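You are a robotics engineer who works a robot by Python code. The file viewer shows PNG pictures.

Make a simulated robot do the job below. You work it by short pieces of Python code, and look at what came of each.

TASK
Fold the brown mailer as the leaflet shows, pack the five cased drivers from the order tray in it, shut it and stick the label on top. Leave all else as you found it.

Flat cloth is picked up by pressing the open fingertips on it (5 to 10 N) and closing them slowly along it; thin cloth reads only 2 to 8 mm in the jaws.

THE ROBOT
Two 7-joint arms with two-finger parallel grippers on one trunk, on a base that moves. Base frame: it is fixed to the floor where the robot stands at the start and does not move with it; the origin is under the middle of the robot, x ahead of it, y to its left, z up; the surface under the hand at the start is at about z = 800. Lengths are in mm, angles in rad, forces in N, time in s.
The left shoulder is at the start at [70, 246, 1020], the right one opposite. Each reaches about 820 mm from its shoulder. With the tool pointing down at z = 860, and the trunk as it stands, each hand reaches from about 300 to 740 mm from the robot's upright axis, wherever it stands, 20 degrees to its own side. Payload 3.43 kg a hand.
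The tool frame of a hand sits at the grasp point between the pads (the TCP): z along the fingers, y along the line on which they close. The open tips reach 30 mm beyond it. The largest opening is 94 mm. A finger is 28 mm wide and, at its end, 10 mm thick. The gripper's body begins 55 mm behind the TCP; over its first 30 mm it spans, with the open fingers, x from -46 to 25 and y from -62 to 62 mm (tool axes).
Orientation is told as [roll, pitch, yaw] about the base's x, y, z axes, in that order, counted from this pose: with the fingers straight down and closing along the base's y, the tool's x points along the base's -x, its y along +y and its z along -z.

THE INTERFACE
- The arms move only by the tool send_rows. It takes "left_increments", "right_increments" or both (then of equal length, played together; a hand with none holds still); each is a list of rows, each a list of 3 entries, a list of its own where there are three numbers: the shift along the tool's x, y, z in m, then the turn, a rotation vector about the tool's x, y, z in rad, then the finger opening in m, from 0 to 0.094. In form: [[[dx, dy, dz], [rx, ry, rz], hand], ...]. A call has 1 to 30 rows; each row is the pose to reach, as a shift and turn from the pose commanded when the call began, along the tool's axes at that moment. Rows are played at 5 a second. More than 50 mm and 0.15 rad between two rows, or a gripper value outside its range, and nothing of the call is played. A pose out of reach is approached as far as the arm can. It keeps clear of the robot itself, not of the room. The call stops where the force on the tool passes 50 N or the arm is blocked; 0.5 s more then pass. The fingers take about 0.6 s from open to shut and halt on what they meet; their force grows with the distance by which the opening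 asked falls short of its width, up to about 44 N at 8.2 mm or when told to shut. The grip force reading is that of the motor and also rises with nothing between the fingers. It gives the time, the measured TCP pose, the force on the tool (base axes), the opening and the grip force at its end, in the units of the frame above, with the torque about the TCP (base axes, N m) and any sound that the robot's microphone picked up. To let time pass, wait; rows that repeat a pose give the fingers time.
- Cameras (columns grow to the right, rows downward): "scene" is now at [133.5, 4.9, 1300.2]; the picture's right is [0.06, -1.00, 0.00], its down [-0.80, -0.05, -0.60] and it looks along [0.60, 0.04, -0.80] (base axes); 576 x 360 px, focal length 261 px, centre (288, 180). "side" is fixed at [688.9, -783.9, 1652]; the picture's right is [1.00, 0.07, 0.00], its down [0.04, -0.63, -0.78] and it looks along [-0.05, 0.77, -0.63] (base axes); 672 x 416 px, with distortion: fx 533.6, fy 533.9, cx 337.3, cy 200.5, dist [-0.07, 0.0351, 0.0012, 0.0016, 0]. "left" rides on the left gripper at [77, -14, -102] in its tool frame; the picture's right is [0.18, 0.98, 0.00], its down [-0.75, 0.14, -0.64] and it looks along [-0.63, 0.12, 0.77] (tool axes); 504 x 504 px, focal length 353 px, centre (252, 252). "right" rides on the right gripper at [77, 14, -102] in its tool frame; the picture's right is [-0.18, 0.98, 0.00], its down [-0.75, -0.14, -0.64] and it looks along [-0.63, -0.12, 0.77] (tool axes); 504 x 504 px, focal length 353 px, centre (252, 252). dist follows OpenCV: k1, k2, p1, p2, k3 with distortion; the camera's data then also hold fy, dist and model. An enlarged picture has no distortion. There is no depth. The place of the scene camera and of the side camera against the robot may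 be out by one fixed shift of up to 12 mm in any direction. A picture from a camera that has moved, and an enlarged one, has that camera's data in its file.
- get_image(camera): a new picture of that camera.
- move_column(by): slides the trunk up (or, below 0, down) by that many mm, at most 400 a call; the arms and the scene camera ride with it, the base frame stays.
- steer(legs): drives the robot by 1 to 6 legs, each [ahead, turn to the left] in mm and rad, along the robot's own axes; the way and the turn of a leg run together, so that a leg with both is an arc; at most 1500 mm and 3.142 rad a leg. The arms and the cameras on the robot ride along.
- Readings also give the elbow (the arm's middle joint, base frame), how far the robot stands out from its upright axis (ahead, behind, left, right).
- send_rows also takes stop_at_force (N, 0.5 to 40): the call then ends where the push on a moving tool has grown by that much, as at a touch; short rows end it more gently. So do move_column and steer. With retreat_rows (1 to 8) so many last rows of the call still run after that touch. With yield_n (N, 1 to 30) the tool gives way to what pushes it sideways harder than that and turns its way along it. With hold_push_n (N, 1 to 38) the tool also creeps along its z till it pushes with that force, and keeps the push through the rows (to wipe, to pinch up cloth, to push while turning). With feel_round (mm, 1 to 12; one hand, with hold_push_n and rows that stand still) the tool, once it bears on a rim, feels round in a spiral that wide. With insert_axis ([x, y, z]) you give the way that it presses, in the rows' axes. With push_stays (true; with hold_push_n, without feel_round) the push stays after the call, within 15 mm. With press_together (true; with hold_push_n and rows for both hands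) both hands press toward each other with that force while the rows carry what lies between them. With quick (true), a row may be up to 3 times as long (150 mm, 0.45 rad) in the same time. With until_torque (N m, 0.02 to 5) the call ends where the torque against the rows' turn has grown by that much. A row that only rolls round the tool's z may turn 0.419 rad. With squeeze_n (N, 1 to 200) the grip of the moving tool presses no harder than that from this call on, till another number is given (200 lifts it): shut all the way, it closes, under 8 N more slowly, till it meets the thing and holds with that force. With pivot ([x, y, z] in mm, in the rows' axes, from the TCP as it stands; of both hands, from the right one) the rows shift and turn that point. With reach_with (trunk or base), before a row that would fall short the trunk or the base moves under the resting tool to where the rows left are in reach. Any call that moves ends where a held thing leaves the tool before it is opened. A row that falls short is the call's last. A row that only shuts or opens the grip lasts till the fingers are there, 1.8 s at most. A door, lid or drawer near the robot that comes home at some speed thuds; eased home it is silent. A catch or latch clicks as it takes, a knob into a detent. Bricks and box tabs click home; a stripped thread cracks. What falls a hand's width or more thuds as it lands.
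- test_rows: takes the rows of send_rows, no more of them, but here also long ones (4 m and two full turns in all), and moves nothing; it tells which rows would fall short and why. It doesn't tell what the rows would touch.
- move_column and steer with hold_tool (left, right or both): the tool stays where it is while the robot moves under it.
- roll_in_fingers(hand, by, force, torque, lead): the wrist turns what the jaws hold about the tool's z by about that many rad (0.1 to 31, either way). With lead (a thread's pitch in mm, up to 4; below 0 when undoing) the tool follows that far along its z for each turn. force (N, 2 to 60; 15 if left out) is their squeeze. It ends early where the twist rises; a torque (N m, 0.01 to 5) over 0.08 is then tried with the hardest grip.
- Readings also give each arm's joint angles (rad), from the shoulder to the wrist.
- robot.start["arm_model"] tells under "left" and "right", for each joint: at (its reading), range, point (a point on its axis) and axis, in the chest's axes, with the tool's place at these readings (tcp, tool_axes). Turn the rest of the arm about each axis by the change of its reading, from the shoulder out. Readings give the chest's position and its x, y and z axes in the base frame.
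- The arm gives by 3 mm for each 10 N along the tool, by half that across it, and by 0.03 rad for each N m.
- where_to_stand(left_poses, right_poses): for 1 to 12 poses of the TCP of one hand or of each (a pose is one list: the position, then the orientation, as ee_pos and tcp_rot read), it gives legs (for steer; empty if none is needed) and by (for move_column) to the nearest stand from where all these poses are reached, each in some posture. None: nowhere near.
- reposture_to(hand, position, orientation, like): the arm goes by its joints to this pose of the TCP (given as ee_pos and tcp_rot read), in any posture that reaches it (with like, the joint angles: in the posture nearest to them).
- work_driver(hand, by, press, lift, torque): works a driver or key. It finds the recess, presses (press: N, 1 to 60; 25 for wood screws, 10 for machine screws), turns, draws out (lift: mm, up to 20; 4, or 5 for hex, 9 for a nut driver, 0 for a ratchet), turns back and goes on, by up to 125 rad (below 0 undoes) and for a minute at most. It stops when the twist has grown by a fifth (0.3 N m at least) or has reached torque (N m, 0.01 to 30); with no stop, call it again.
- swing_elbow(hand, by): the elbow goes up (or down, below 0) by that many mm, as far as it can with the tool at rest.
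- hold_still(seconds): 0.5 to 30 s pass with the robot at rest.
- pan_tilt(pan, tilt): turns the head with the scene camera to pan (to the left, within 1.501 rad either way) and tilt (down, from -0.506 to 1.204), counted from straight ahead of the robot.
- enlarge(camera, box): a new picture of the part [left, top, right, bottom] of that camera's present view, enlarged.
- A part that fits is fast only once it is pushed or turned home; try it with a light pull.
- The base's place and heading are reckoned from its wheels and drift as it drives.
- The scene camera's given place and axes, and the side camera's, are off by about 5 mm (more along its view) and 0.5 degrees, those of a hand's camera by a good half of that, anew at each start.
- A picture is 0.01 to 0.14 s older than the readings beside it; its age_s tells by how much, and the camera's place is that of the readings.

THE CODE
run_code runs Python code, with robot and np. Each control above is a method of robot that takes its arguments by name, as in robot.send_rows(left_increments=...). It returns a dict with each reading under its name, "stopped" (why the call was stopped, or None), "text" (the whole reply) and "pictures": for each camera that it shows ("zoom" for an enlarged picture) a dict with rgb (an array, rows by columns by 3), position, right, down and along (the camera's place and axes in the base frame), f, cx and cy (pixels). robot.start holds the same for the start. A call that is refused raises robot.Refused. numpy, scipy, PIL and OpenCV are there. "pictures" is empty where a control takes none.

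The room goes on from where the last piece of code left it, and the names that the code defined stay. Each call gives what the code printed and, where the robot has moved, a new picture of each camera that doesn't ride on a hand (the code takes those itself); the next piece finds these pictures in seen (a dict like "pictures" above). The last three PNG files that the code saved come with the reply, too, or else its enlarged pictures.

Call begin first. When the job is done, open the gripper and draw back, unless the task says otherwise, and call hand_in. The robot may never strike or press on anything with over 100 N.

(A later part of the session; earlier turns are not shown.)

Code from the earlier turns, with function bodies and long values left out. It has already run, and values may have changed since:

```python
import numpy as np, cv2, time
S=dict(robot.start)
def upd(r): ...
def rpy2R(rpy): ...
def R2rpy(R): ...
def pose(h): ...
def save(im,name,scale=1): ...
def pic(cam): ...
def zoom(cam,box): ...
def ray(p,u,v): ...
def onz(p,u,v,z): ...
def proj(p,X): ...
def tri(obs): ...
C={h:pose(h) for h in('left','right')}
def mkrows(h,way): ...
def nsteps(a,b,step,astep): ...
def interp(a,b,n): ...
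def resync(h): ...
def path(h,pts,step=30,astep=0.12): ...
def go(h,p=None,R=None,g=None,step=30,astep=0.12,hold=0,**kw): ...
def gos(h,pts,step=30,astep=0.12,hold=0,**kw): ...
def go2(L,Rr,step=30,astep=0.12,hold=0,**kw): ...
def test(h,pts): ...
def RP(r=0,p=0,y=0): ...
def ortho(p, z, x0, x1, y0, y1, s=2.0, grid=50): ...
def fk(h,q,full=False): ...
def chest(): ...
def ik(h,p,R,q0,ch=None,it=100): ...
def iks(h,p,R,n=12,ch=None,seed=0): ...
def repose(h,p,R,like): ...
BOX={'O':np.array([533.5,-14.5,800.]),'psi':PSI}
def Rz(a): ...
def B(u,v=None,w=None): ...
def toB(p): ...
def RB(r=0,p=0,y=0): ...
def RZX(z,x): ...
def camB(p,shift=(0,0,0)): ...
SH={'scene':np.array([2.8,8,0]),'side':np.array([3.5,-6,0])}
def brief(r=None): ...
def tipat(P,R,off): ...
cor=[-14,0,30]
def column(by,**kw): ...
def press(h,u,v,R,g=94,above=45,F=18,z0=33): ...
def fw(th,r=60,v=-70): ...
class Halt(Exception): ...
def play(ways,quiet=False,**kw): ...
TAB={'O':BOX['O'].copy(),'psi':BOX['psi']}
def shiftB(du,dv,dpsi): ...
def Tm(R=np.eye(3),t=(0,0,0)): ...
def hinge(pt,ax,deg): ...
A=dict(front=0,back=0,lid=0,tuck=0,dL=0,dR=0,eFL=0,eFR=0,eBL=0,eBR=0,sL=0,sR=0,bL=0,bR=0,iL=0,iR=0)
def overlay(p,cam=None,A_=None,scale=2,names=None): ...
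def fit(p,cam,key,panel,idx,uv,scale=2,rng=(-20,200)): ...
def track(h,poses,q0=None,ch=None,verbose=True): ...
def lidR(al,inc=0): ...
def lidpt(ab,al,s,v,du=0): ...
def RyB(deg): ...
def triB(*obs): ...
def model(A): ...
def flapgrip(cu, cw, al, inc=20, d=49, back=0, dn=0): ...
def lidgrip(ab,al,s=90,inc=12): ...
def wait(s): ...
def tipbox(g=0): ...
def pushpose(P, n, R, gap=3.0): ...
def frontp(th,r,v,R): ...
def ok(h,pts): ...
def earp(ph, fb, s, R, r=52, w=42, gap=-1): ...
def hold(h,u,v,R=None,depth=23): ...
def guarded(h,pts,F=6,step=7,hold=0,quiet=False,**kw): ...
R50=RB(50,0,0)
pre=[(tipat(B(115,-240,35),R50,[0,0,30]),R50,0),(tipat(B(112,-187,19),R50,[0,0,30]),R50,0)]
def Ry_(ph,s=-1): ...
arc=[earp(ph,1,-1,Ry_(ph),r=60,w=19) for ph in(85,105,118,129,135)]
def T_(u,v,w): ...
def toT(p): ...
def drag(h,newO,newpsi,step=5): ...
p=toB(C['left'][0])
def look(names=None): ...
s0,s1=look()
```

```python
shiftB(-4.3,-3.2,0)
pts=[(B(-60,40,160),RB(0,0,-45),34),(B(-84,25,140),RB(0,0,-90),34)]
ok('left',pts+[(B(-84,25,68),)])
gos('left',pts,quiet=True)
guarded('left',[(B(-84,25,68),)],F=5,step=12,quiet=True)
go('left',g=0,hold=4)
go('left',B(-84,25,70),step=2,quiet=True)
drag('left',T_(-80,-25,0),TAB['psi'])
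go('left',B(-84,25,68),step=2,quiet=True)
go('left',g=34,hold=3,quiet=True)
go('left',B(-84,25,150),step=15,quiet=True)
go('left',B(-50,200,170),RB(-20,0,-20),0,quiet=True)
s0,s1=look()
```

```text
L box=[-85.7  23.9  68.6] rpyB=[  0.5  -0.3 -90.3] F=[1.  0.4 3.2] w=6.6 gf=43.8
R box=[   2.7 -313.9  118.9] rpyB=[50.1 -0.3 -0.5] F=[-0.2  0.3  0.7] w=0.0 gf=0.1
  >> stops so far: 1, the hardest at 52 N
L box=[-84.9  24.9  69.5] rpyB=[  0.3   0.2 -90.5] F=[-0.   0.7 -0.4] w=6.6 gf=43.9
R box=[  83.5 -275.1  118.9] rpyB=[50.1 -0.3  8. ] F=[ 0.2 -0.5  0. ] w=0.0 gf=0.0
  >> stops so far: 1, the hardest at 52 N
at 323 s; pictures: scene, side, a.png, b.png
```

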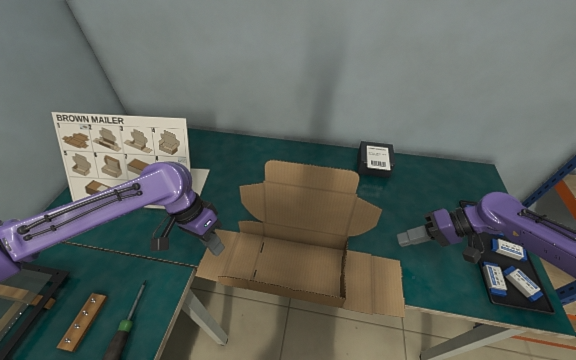

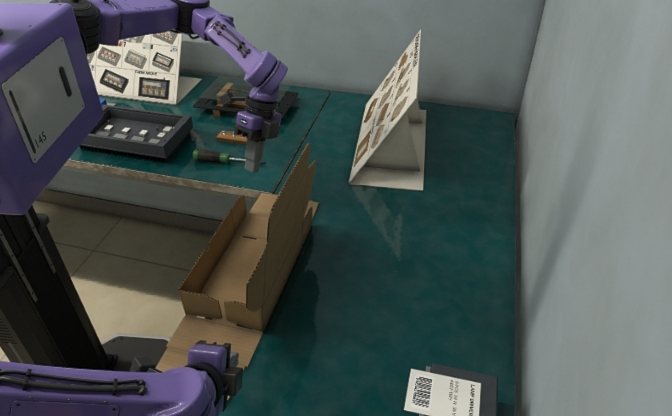

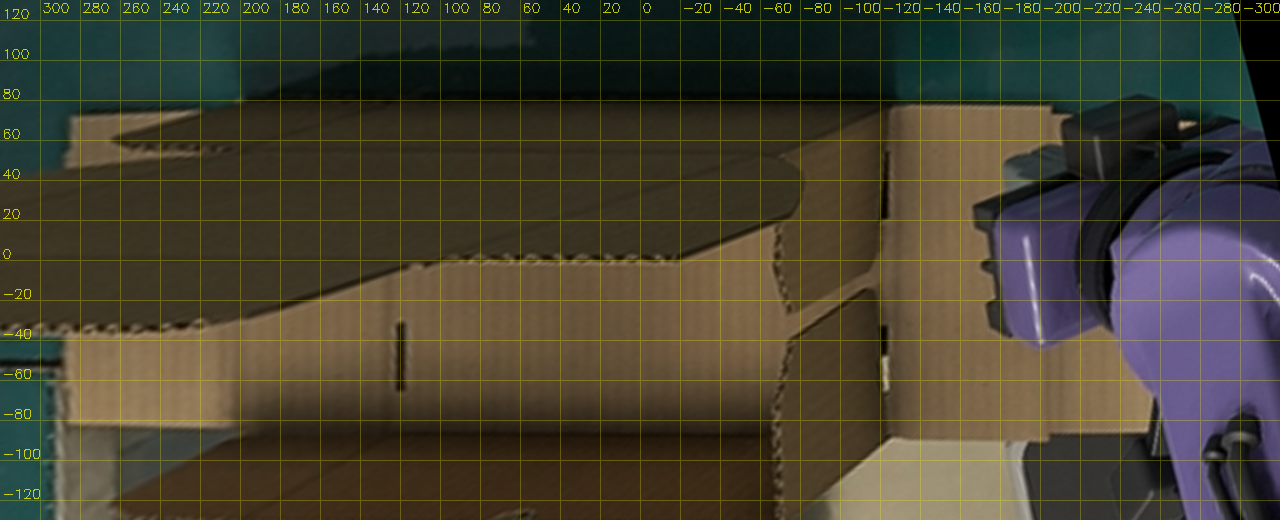

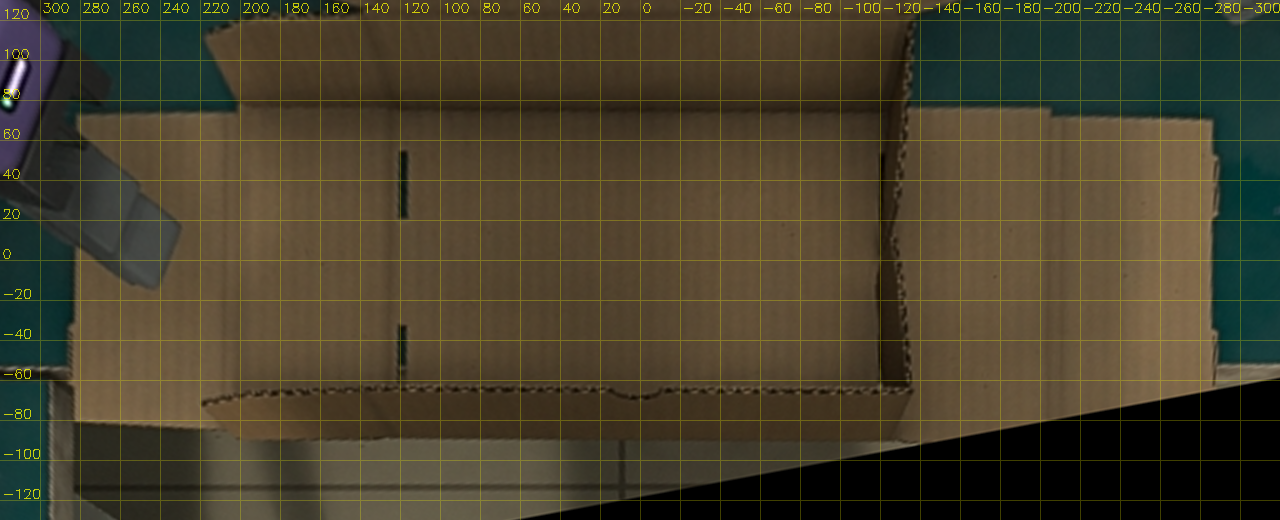

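```python
shiftB(-5.4,-1.6,-0.25)
pts=[(B(10,-220,170),RB(20,0,0),94),(B(10,-40,150),RB(),94),(B(10,-40,55),)]
ok('right',pts);gos('right',pts,quiet=True)
hold('right',10,-40)
L50=RB(-50,0,0)
tp=lambda u,v,w,R,g=0:(tipat(B(u,v,w),R,[0,0,30]),R,g)
pre=[tp(-100,240,90,L50),tp(-120,215,50,L50),tp(-112,187,19,L50)]
arc=[earp(ph,-1,1,L50,r=62 if ph<70 else 60,w=19) for ph in(0,15,30,45,60,75,90,105,118,128)]
ok('left',pre+arc)
gos('left',pre,step=15,quiet=True)
guarded('left',arc,hold=3)
gos('left',[earp(ph,-1,1,L50,r=60,w=19) for ph in(110,95,80)]+[tp(-10,215,40,L50),tp(40,250,50,L50)],step=10,hold=1,quiet=True)
s1=zoom('scene',[170,200,330,310]);save(overlay(s1,'scene',{**A,'eFL':90}),'a.png')
s0=zoom('side',[130,130,500,416]);save(overlay(s0,'side',{**A,'eFL':90}),'b.png')
```

```text
L box=[-49.2 199.  171. ] rpyB=[-19.9  -0.5 -20.1] F=[ 0.  -0.6 -0.6] w=0.0 gf=34.3
R box=[  8.6 -43.9  32.1] rpyB=[ 0.  -0.2 -0.3] F=[ 0.2 -2.7 19.5] w=93.8 gf=0.1
  >> stops so far: 1, the hardest at 52 N
L box=[-29.4 118.3  40.2] rpyB=[-50.   -0.3  -0.4] F=[0.2 1.5 0.1] w=0.0 gf=34.1
R box=[  8.6 -43.8  32.1] rpyB=[ 0.  -0.2 -0.3] F=[-1.1 -3.7 18.3] w=93.8 gf=0.1
  >> stops so far: 1, the hardest at 52 N
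at 345 s; pictures: scene, side, a.png, b.png
```

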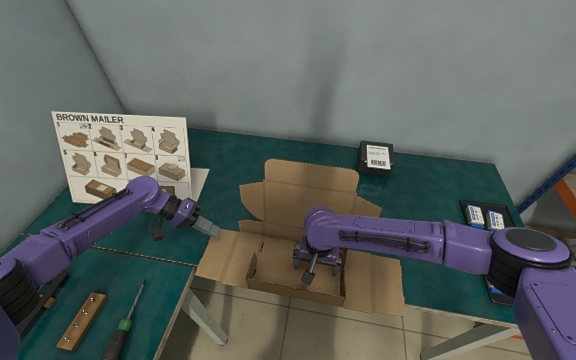

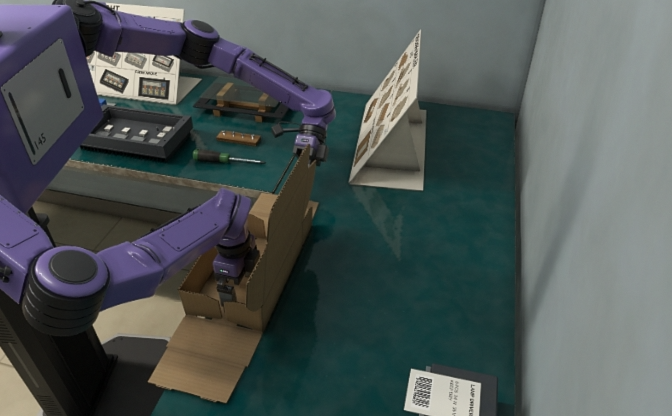

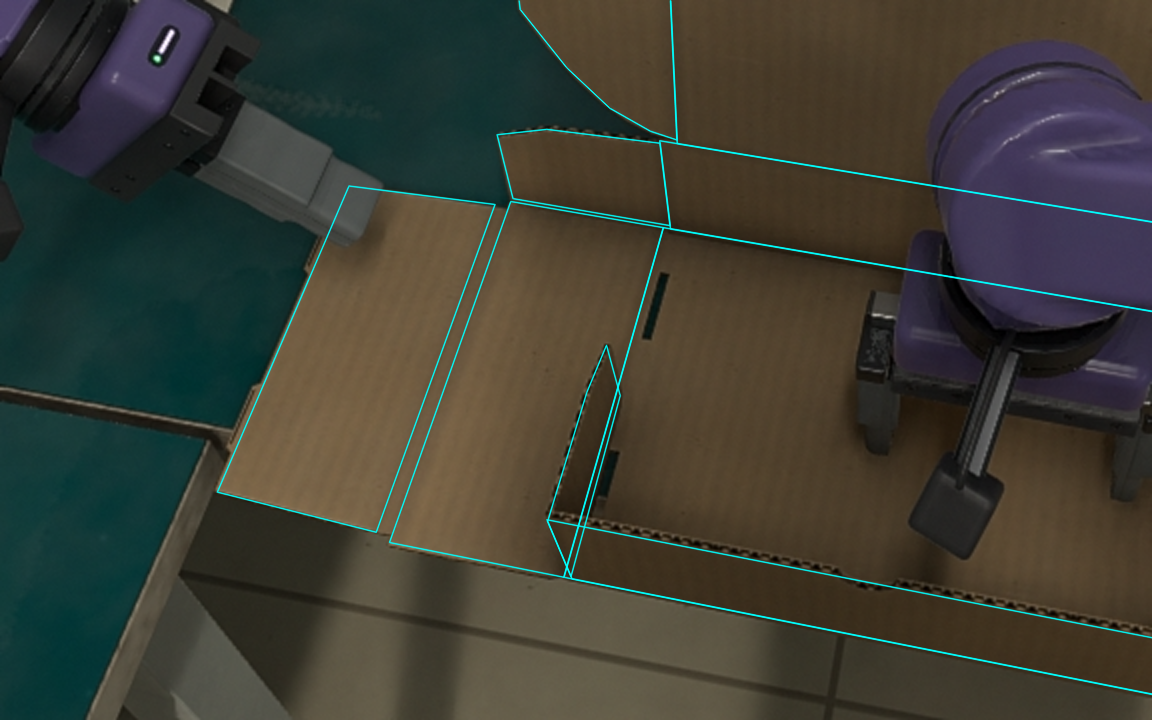

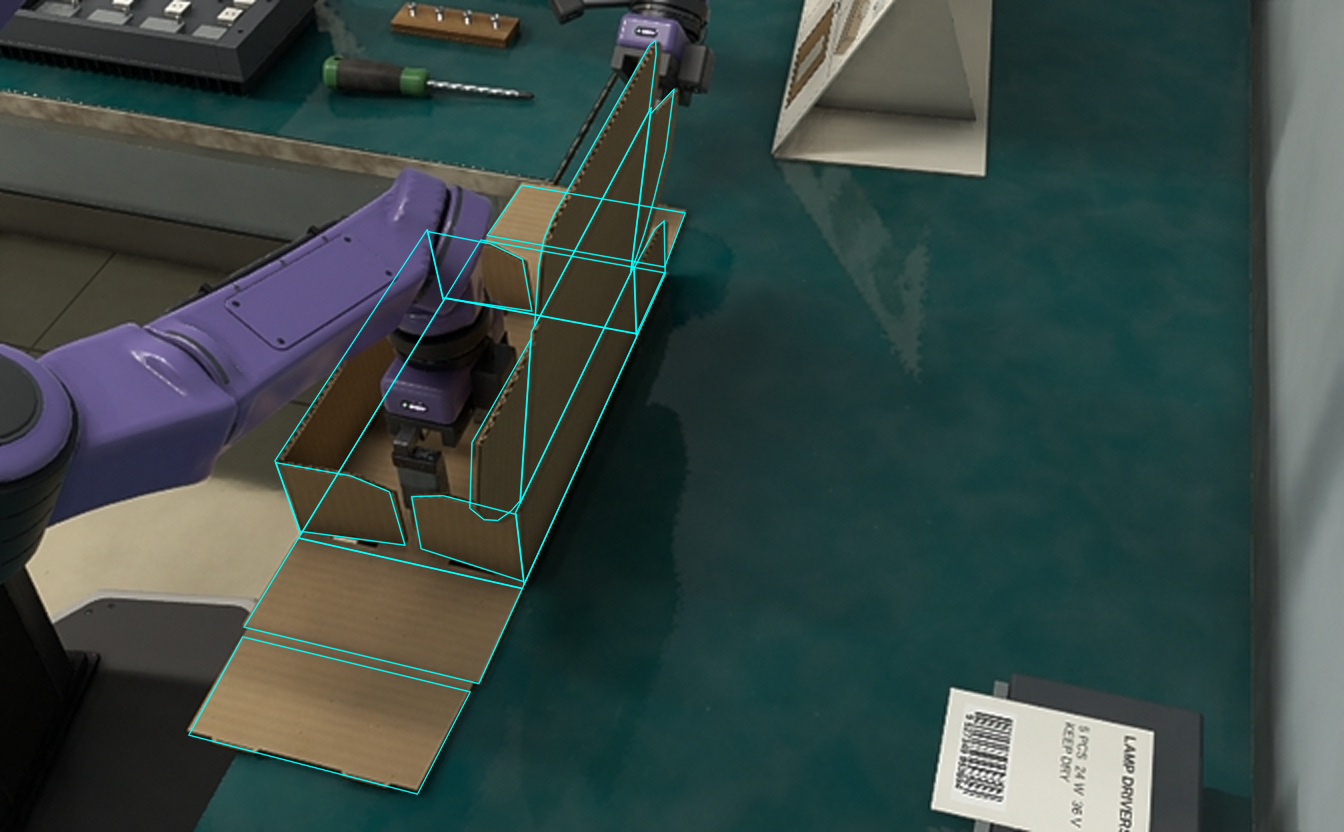

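```python
A.update(front=89,eFL=90)
sd=pic('side');sc=pic('scene')
print('leaflet top near');print(B(triB((sd,'side',420,30,1),(sc,'scene',187,118,1))))
print(onz(sc,190,207,800),onz(sc,71,203,800))
def Ry_(ph,s=-1): return RB(-50*s,0,s*max(20,(ph-85)*0.55))
pre=[tp(115,235,35,Ry_(0,1)),tp(118,187,19,Ry_(0,1))]
arc=[earp(ph,1,1,Ry_(ph,1),r=62 if ph<70 else 60,w=19) for ph in(-8,15,30,45,60,75,90,105,118,131)]
track('left',[(p,R) for p,R,*_ in pre+arc[:2]])
ok('left',pre+arc)
```

```text
leaflet top near
[247.7 376.2 368.7] [68. 68.]
[ 758.8  297.9 1168.7]
[655.  333.1 800. ] [672.3 747.6 800. ]
[1.23, 0.69, 1.29, 0.98, -0.15, -1.03, 0.07] err 0.0 0.0 marg 0.94 elbow [ 294.5  409.2 1151.4] wrist [575.1 350.6 976.4]
[1.28, 0.61, 1.15, 1.01, -0.06, -0.89, 0.0] err 0.0 0.0 marg 0.98 elbow [ 308.4  389.4 1153.7] wrist [569.  302.9 960.4]
[1.32, 0.62, 1.07, 1.08, -0.0, -0.84, -0.04] err 0.0 0.0 marg 1.02 elbow [ 309.1  393.3 1162.9] wrist [560.3 300.3 960.4]
[1.37, 0.71, 1.0, 1.23, 0.01, -0.76, -0.11] err 0.0 0.0 marg 1.11 elbow [ 297.5  416.1 1175.9] wrist [532.5 310.5 960.4]
at 345 s; pictures: scene, side
```

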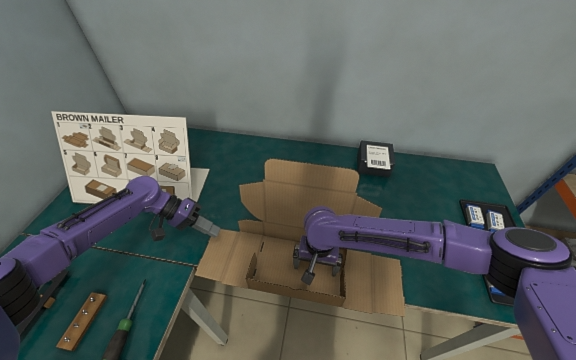

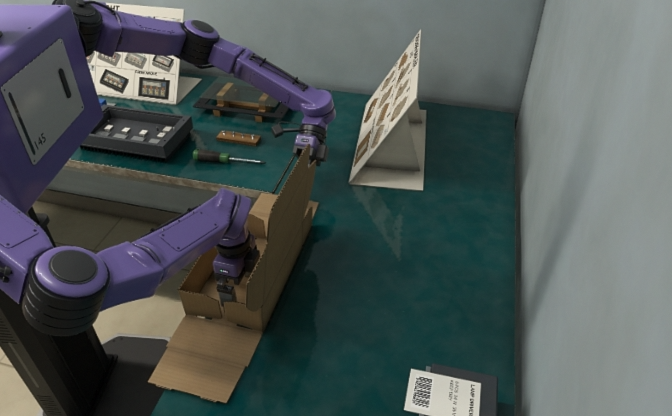

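```python
gos('left',pre,step=15,quiet=True)
guarded('left',arc,hold=3)
gos('left',[earp(ph,1,1,Ry_(ph,1),r=60,w=19) for ph in(110,95,80)]+[tp(0,215,40,L50),tp(-20,250,60,L50)],step=10,hold=1,quiet=True)
s1=zoom('scene',[170,200,330,310]);save(overlay(s1,'scene',{**A,'eBL':90}),'a.png')
```

```text
L box=[ 20.2 110.4  39.2] rpyB=[-50.   -0.5  25.1] F=[-0.1  1.6  0.2] w=0.0 gf=33.7
R box=[  8.7 -43.7  32.1] rpyB=[ 0.  -0.2 -0.3] F=[-0.3 -3.2 19.1] w=93.8 gf=0.1
  >> stops so far: 1, the hardest at 52 N
at 360 s; pictures: scene, side, a.png
```

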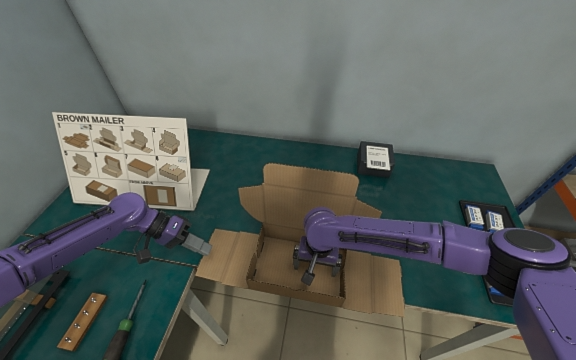

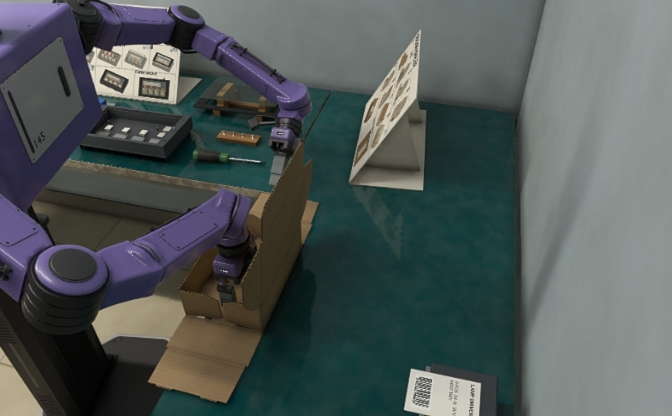

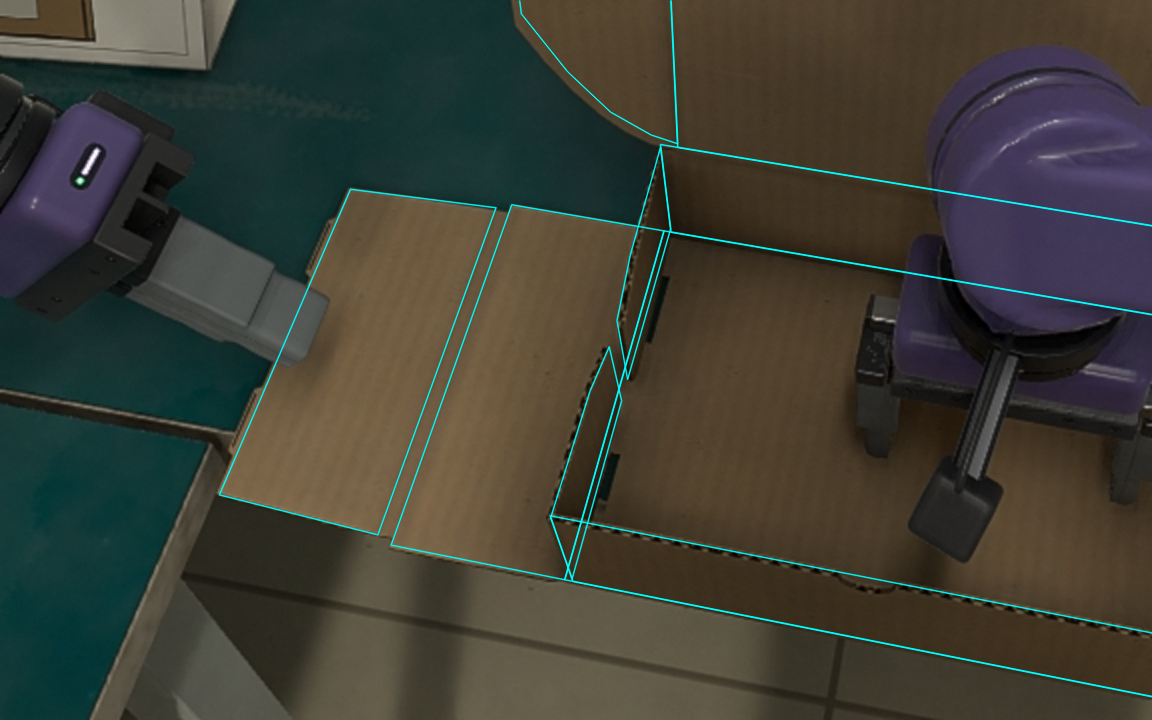

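```python
A.update(eBL=91,back=90,lid=-6)
Rp=RB(0,-50,0)
def sidep(th,s,r=58,u=-60,R=None):
    t=np.radians(th)
    v=127.5+r*np.cos(t)+2*np.sin(t)+14; w=1.5+r*np.sin(t)-2*np.cos(t)-19
    return tipat(B(u,s*v,w),Rp,cor),Rp,0
pre=[(tipat(B(-110,215,60),Rp,cor),Rp,0),(tipat(B(-110,200,-30),Rp,cor),Rp,0),(tipat(B(-60,200,-30),Rp,cor),Rp,0)]
arc=[sidep(th,1) for th in(0,15,30,45,60,75,86)]
ok('left',pre+arc)
gos('left',pre[:2],step=15,quiet=True)
print(S['left_elbow'])
guarded('left',pre[2:],F=4)
guarded('left',arc[:4],F=8,hold=2)
s1=zoom('scene',[150,180,330,310]);save(overlay(s1,'scene',{**A,'sL':45}),'a.png')
```

```text
[352.5, 295.9, 1191.1]
L box=[-92.6 199.  -23.1] rpyB=[ -0.2 -50.4  -0.6] F=[-0.1  1.3  0.7] w=0.0 gf=34.1
R box=[  8.7 -43.6  32.1] rpyB=[ 0.  -0.2 -0.3] F=[ 0.4 -2.1 17.9] w=93.8 gf=0.1
  >> stops so far: 1, the hardest at 52 N
L box=[-92.9 182.9  30.6] rpyB=[ -0.1 -50.4  -0.3] F=[-1.4  4.  -0.7] w=0.0 gf=34.0
R box=[  8.7 -43.5  32.1] rpyB=[ 0.  -0.2 -0.3] F=[-0.8 -2.3 18.3] w=93.8 gf=0.0
  >> stops so far: 1, the hardest at 52 N
at 370 s; pictures: scene, side, a.png
```

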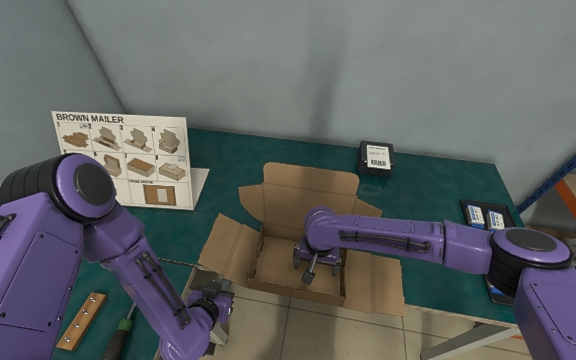

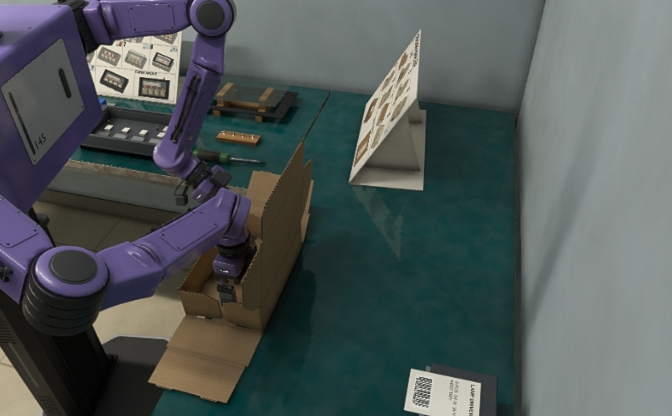

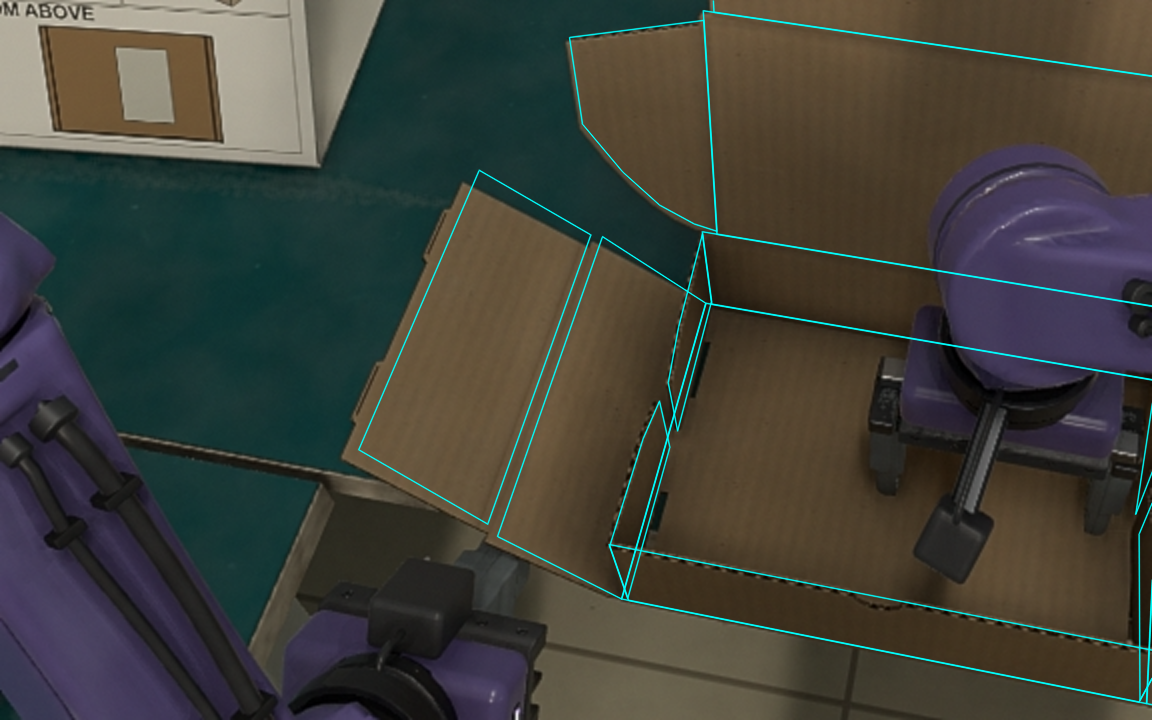

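```python
arc=[sidep(th,1,u=-57) for th in(60,75,85,90)]
guarded('left',arc,F=8,hold=8)
s1=zoom('scene',[150,180,330,310]);save(overlay(s1,'scene',{**A,'sL':88}),'a.png')
wait(4)
gos('left',[sidep(th,1,u=-57) for th in(75,55,40)]+[(tipat(B(-115,220,60),Rp,cor),Rp,0)],step=10)
s1=zoom('scene',[150,180,330,310]);save(overlay(s1,'scene',{**A,'sL':55}),'b.png')
```

```text
L box=[-91.4 142.5  49.7] rpyB=[ -0.2 -50.5  -0.5] F=[-1.4  2.1  1. ] w=0.0 gf=33.9
R box=[  8.8 -43.5  32.1] rpyB=[ 0.  -0.2 -0.3] F=[ 0.5 -1.5 18.2] w=93.8 gf=0.1
  >> stops so far: 1, the hardest at 52 N
L box=[-147.4  218.7   69.5] rpyB=[ -0.2 -50.4  -0.5] F=[-0.3 -0.5  0.8] w=0.0 gf=34.1
R box=[  8.8 -43.5  32.1] rpyB=[ 0.  -0.2 -0.4] F=[-0.3 -2.4 19. ] w=93.8 gf=0.1
  >> stops so far: 1, the hardest at 52 N
at 382 s; pictures: scene, side, a.png, b.png
```

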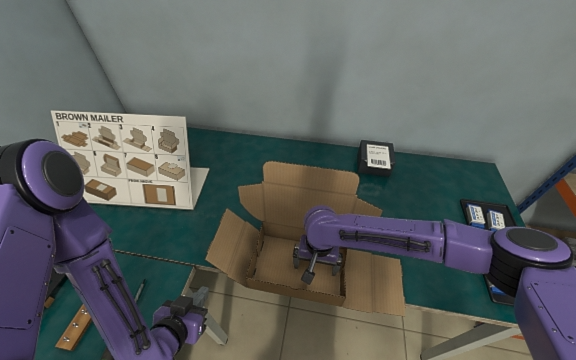

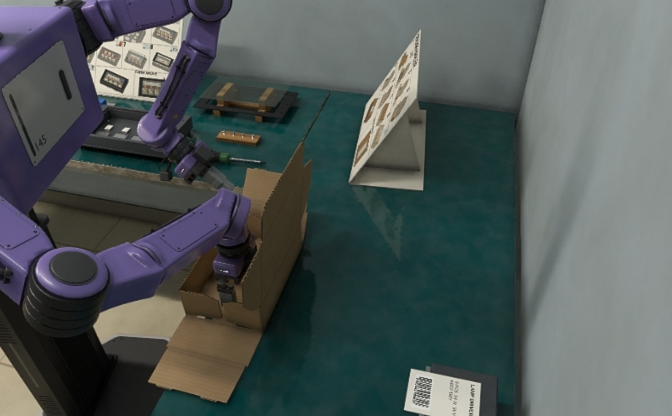

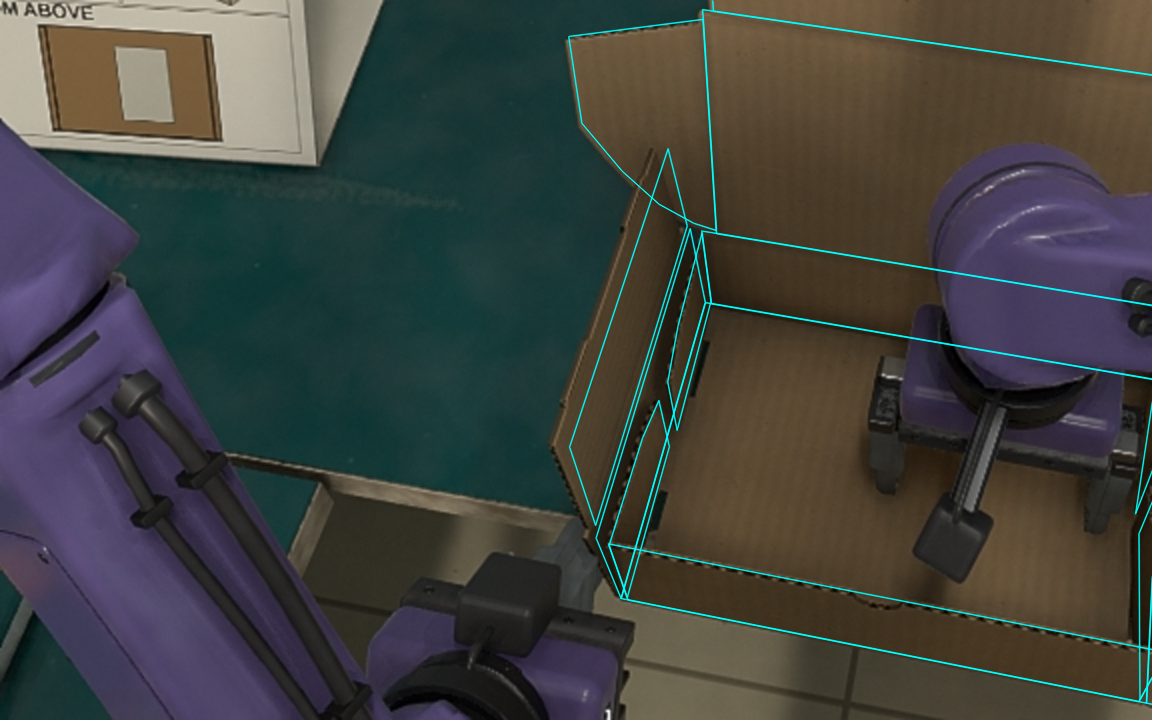

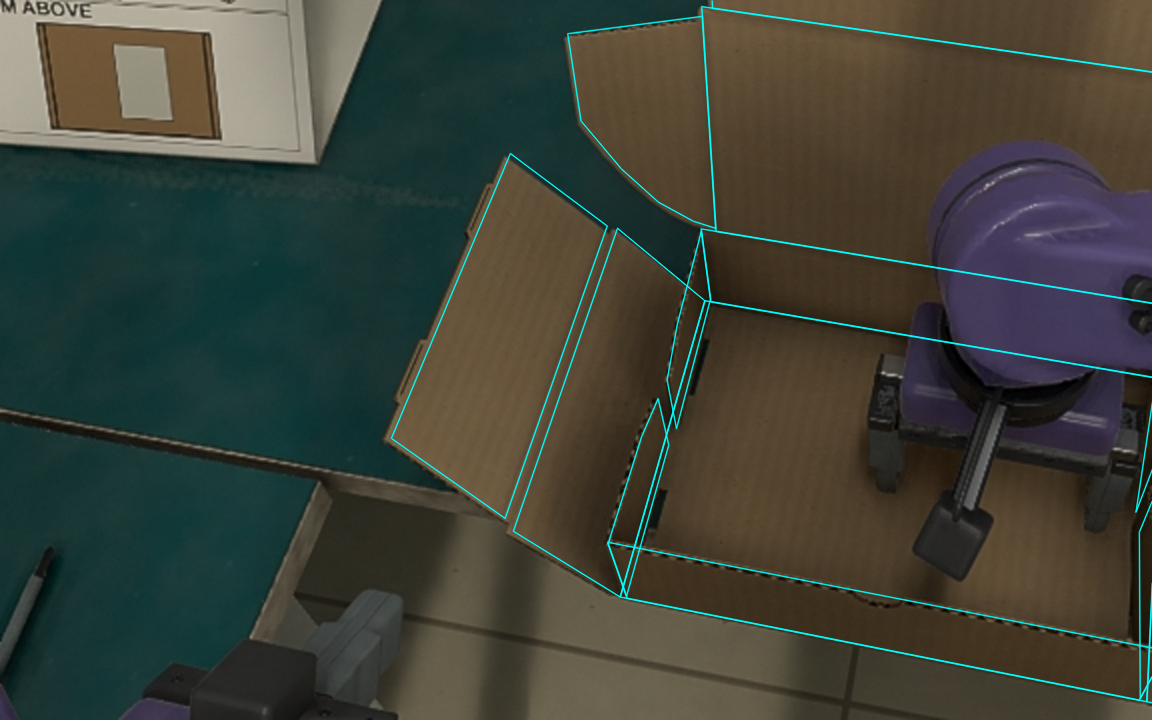

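```python
A['sL']=54
go('right',B(10,-42,55),step=8,quiet=True)
pts=[(B(5,-42,150),),(B(-40,-200,150),RB(0,-15,0),0)]
ok('right',pts);gos('right',pts,quiet=True)
pts=[(B(-125,150,170),RB(0,-25,0),94),(B(0,45,150),RB(),94),(B(10,45,55),)]
ok('left',pts);gos('left',pts,quiet=True)
hold('left',10,45)
pre=[(tipat(B(-108,-200,20),Rp,cor),Rp,0),(tipat(B(-108,-200,-30),Rp,cor),Rp,0),(tipat(B(-60,-200,-30),Rp,cor),Rp,0)]
arc=[sidep(th,-1) for th in(0,15,30,45)]+[sidep(th,-1,u=-57) for th in(60,75,85,90)]
test('right',pre+arc)
```

```text
left hand would fall short: row 1, 2 (row 1: joint 4 at its end (1 is at the shoulder); short by 95.0 mm and 0.332 rad; another posture of the arm reaches the last pose; with reach_with the robot looks for a place from which the rows are in reach)
Traceback (most recent call last):
  File "code54", line 7, in <module>
    ok('left',pts);gos('left',pts,quiet=True)
    ~~^^^^^^^^^^^^
  File "code35", line 8, in ok
    if 'every row is in reach' not in r['text']: print(r['text']); raise Halt()
                                                                   ^^^^^^^^^^^^
Halt
at 386 s; pictures: scene, side
```

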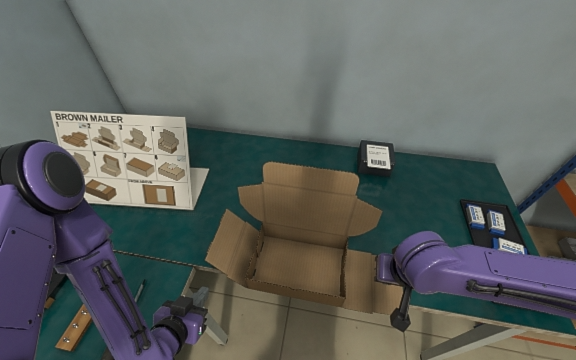

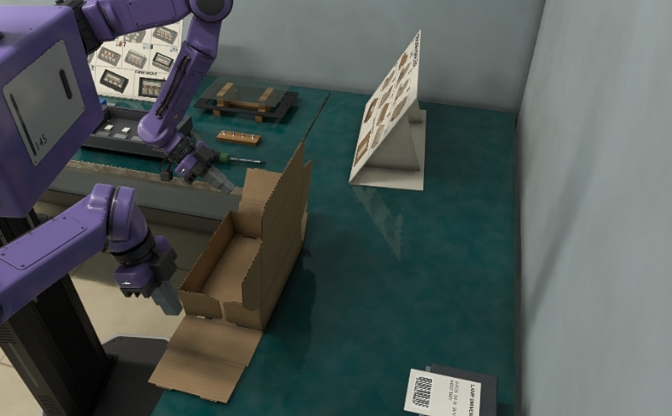

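```python
pts=[(B(-135,150,85),RB(0,-10,0),0),(B(-125,50,135),RB(),94),(B(10,45,135),RB(),94),(B(10,45,55),)]
ok('left',pts);gos('left',pts,quiet=True)
hold('left',10,45)
pre=[(B(-125,-200,90),RB(0,-15,0),0),(B(-135,-200,30),RB(0,-30,0),0),(tipat(B(-106,-200,-30),Rp,cor),Rp,0),(tipat(B(-60,-200,-30),Rp,cor),Rp,0)]
arc=[sidep(th,-1) for th in(0,15,30,45)]+[sidep(th,-1,u=-57) for th in(60,75,85,90)]
test('right',pre+arc)
```

```text
L box=[ 8.4 42.7 32.9] rpyB=[ 0.1 -0.4 -0.3] F=[ 1.5  3.  22.9] w=93.6 gf=0.0
R box=[ -44.8 -202.5  150.6] rpyB=[  0.1 -15.1  -0.3] F=[0.1 0.5 0.6] w=0.0 gf=34.2
  >> stops so far: 1, the hardest at 52 N
right hand would fall short: row 1, 2 (row 1: joint 4 at its end (1 is at the shoulder); short by 70.0 mm and 0.0 rad; another posture of the arm reaches the last pose; with reach_with the robot looks for a place from which the rows are in reach)
at 393 s; pictures: scene, side
```

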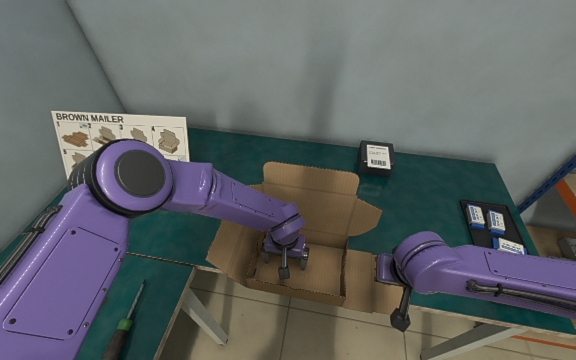

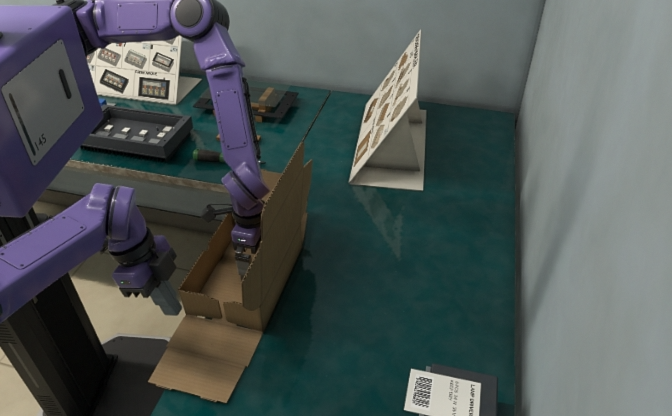

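```python
pre=[(B(-50,-205,55),RB(0,-5,0),0),(B(-118,-200,45),RB(0,-5,0),0),(B(-125,-200,-5),RB(0,-20,0),0),(tipat(B(-104,-200,-30),Rp,cor),Rp,0),(tipat(B(-60,-200,-30),Rp,cor),Rp,0)]
ok('right',pre+arc)
gos('right',pre[:-1],step=15,quiet=True)
print(S['right_elbow'])
guarded('right',pre[-1:],F=4)
guarded('right',arc[:5],F=8,hold=2)
s0=zoom('side',[130,180,350,416]);save(overlay(s0,'side',{**A,'sR':55}),'b.png')
s1=zoom('scene',[280,180,460,330]);save(overlay(s1,'scene',{**A,'sR':55}),'a.png')
```

```text
[232.6, -432.6, 1077.7]
L box=[ 8.4 42.7 32.9] rpyB=[ 0.1 -0.4 -0.3] F=[ 1.   2.7 22.2] w=93.6 gf=0.1
R box=[ -94.7 -203.2  -20.3] rpyB=[  0.6 -50.3  -1. ] F=[ 0.1 -0.3  0.9] w=0.0 gf=34.2
  >> stops so far: 1, the hardest at 52 N
L box=[ 8.4 42.7 32.9] rpyB=[ 0.1 -0.5 -0.3] F=[ 2.2  3.8 20.8] w=93.6 gf=0.0
R box=[ -94.6 -175.3   42.6] rpyB=[  0.7 -50.2  -1. ] F=[-5.5 -2.9 -0.8] w=0.0 gf=34.1
  >> stops so far: 1, the hardest at 52 N
at 404 s; pictures: scene, side, b.png, a.png
```

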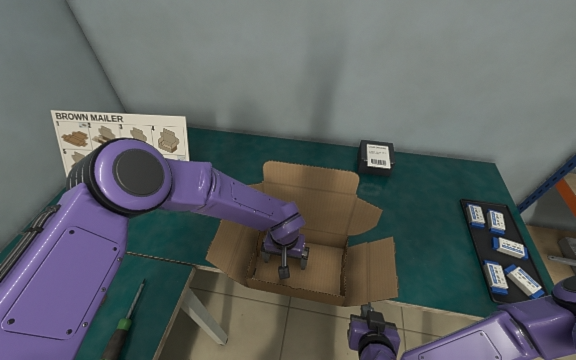

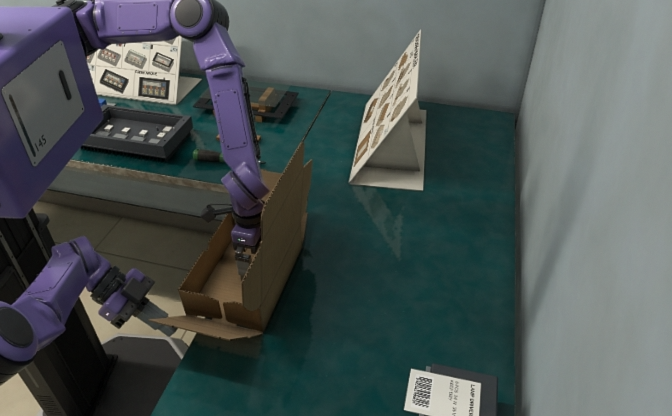

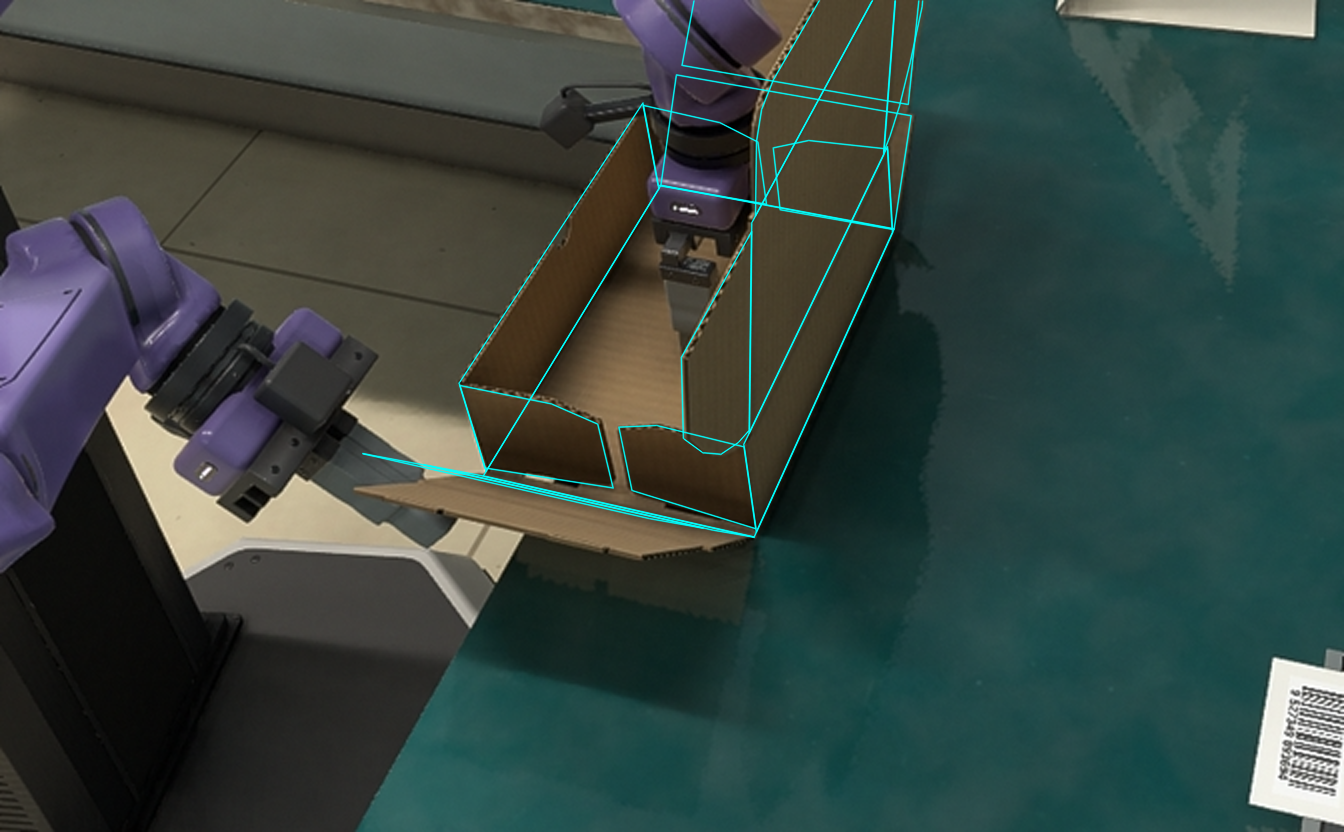

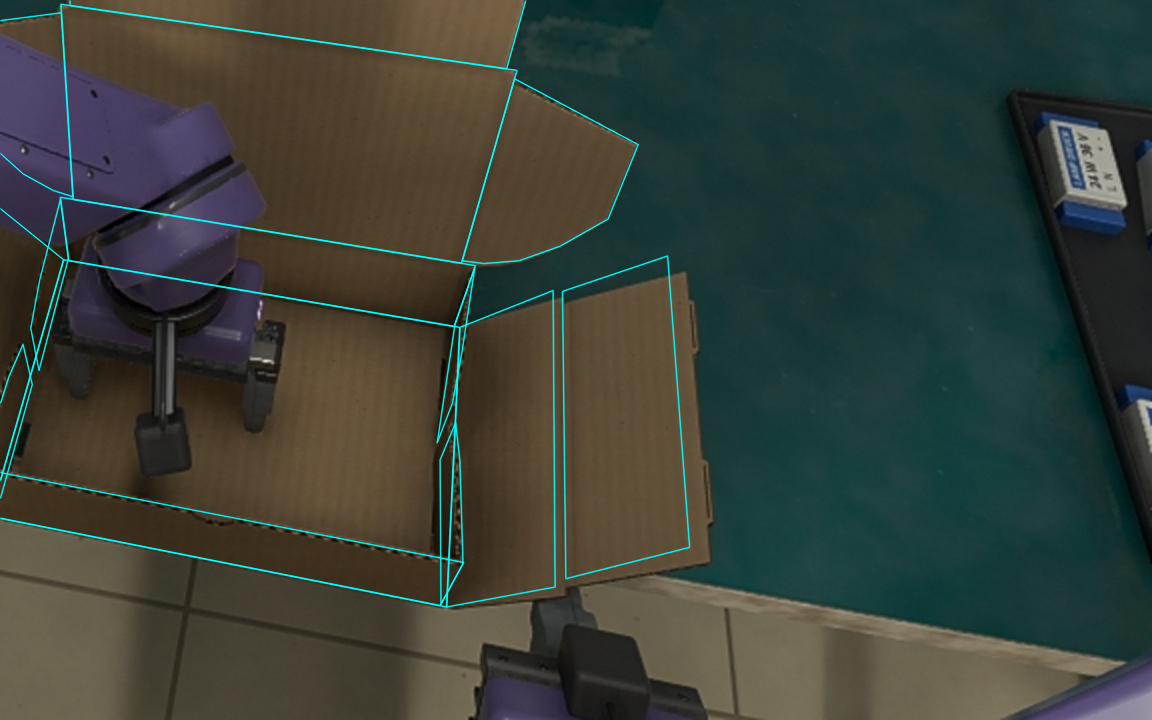

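```python
arc=[sidep(th,-1,u=-59) for th in(75,85,92)]
guarded('right',arc,F=8,hold=8)
s1=zoom('scene',[280,180,460,330]);save(overlay(s1,'scene',{**A,'sR':88}),'a.png')
wait(4)
pts=[sidep(th,-1,u=-59) for th in(75,55,40)]+[(tipat(B(-100,-210,20),Rp,cor),Rp,0),(B(-120,-215,35),RB(0,-10,0),0),(B(-100,-300,70),RB(0,0,0),0),(B(0,-320,140),RB(),0)]
ok('right',pts);gos('right',pts,step=15)
s1=zoom('scene',[280,180,460,330]);save(overlay(s1,'scene',{**A,'sR':55}),'b.png')
```

```text
L box=[ 8.4 42.6 32.9] rpyB=[ 0.1 -0.4 -0.3] F=[ 0.1  2.9 21.8] w=93.6 gf=0.1
R box=[ -93.8 -145.1   51.5] rpyB=[  0.6 -50.5  -1.1] F=[ 0.4 -2.8  2.1] w=0.0 gf=34.1
  >> stops so far: 1, the hardest at 52 N
L box=[ 8.3 42.5 32.9] rpyB=[ 0.1 -0.4 -0.3] F=[-0.3  2.9 21.8] w=93.6 gf=0.0
R box=[  -5.3 -323.8  140.7] rpyB=[ 0.  -0.3 -0.3] F=[0.  0.  0.3] w=0.0 gf=34.4
  >> stops so far: 1, the hardest at 52 N
at 419 s; pictures: scene, side, a.png, b.png
```

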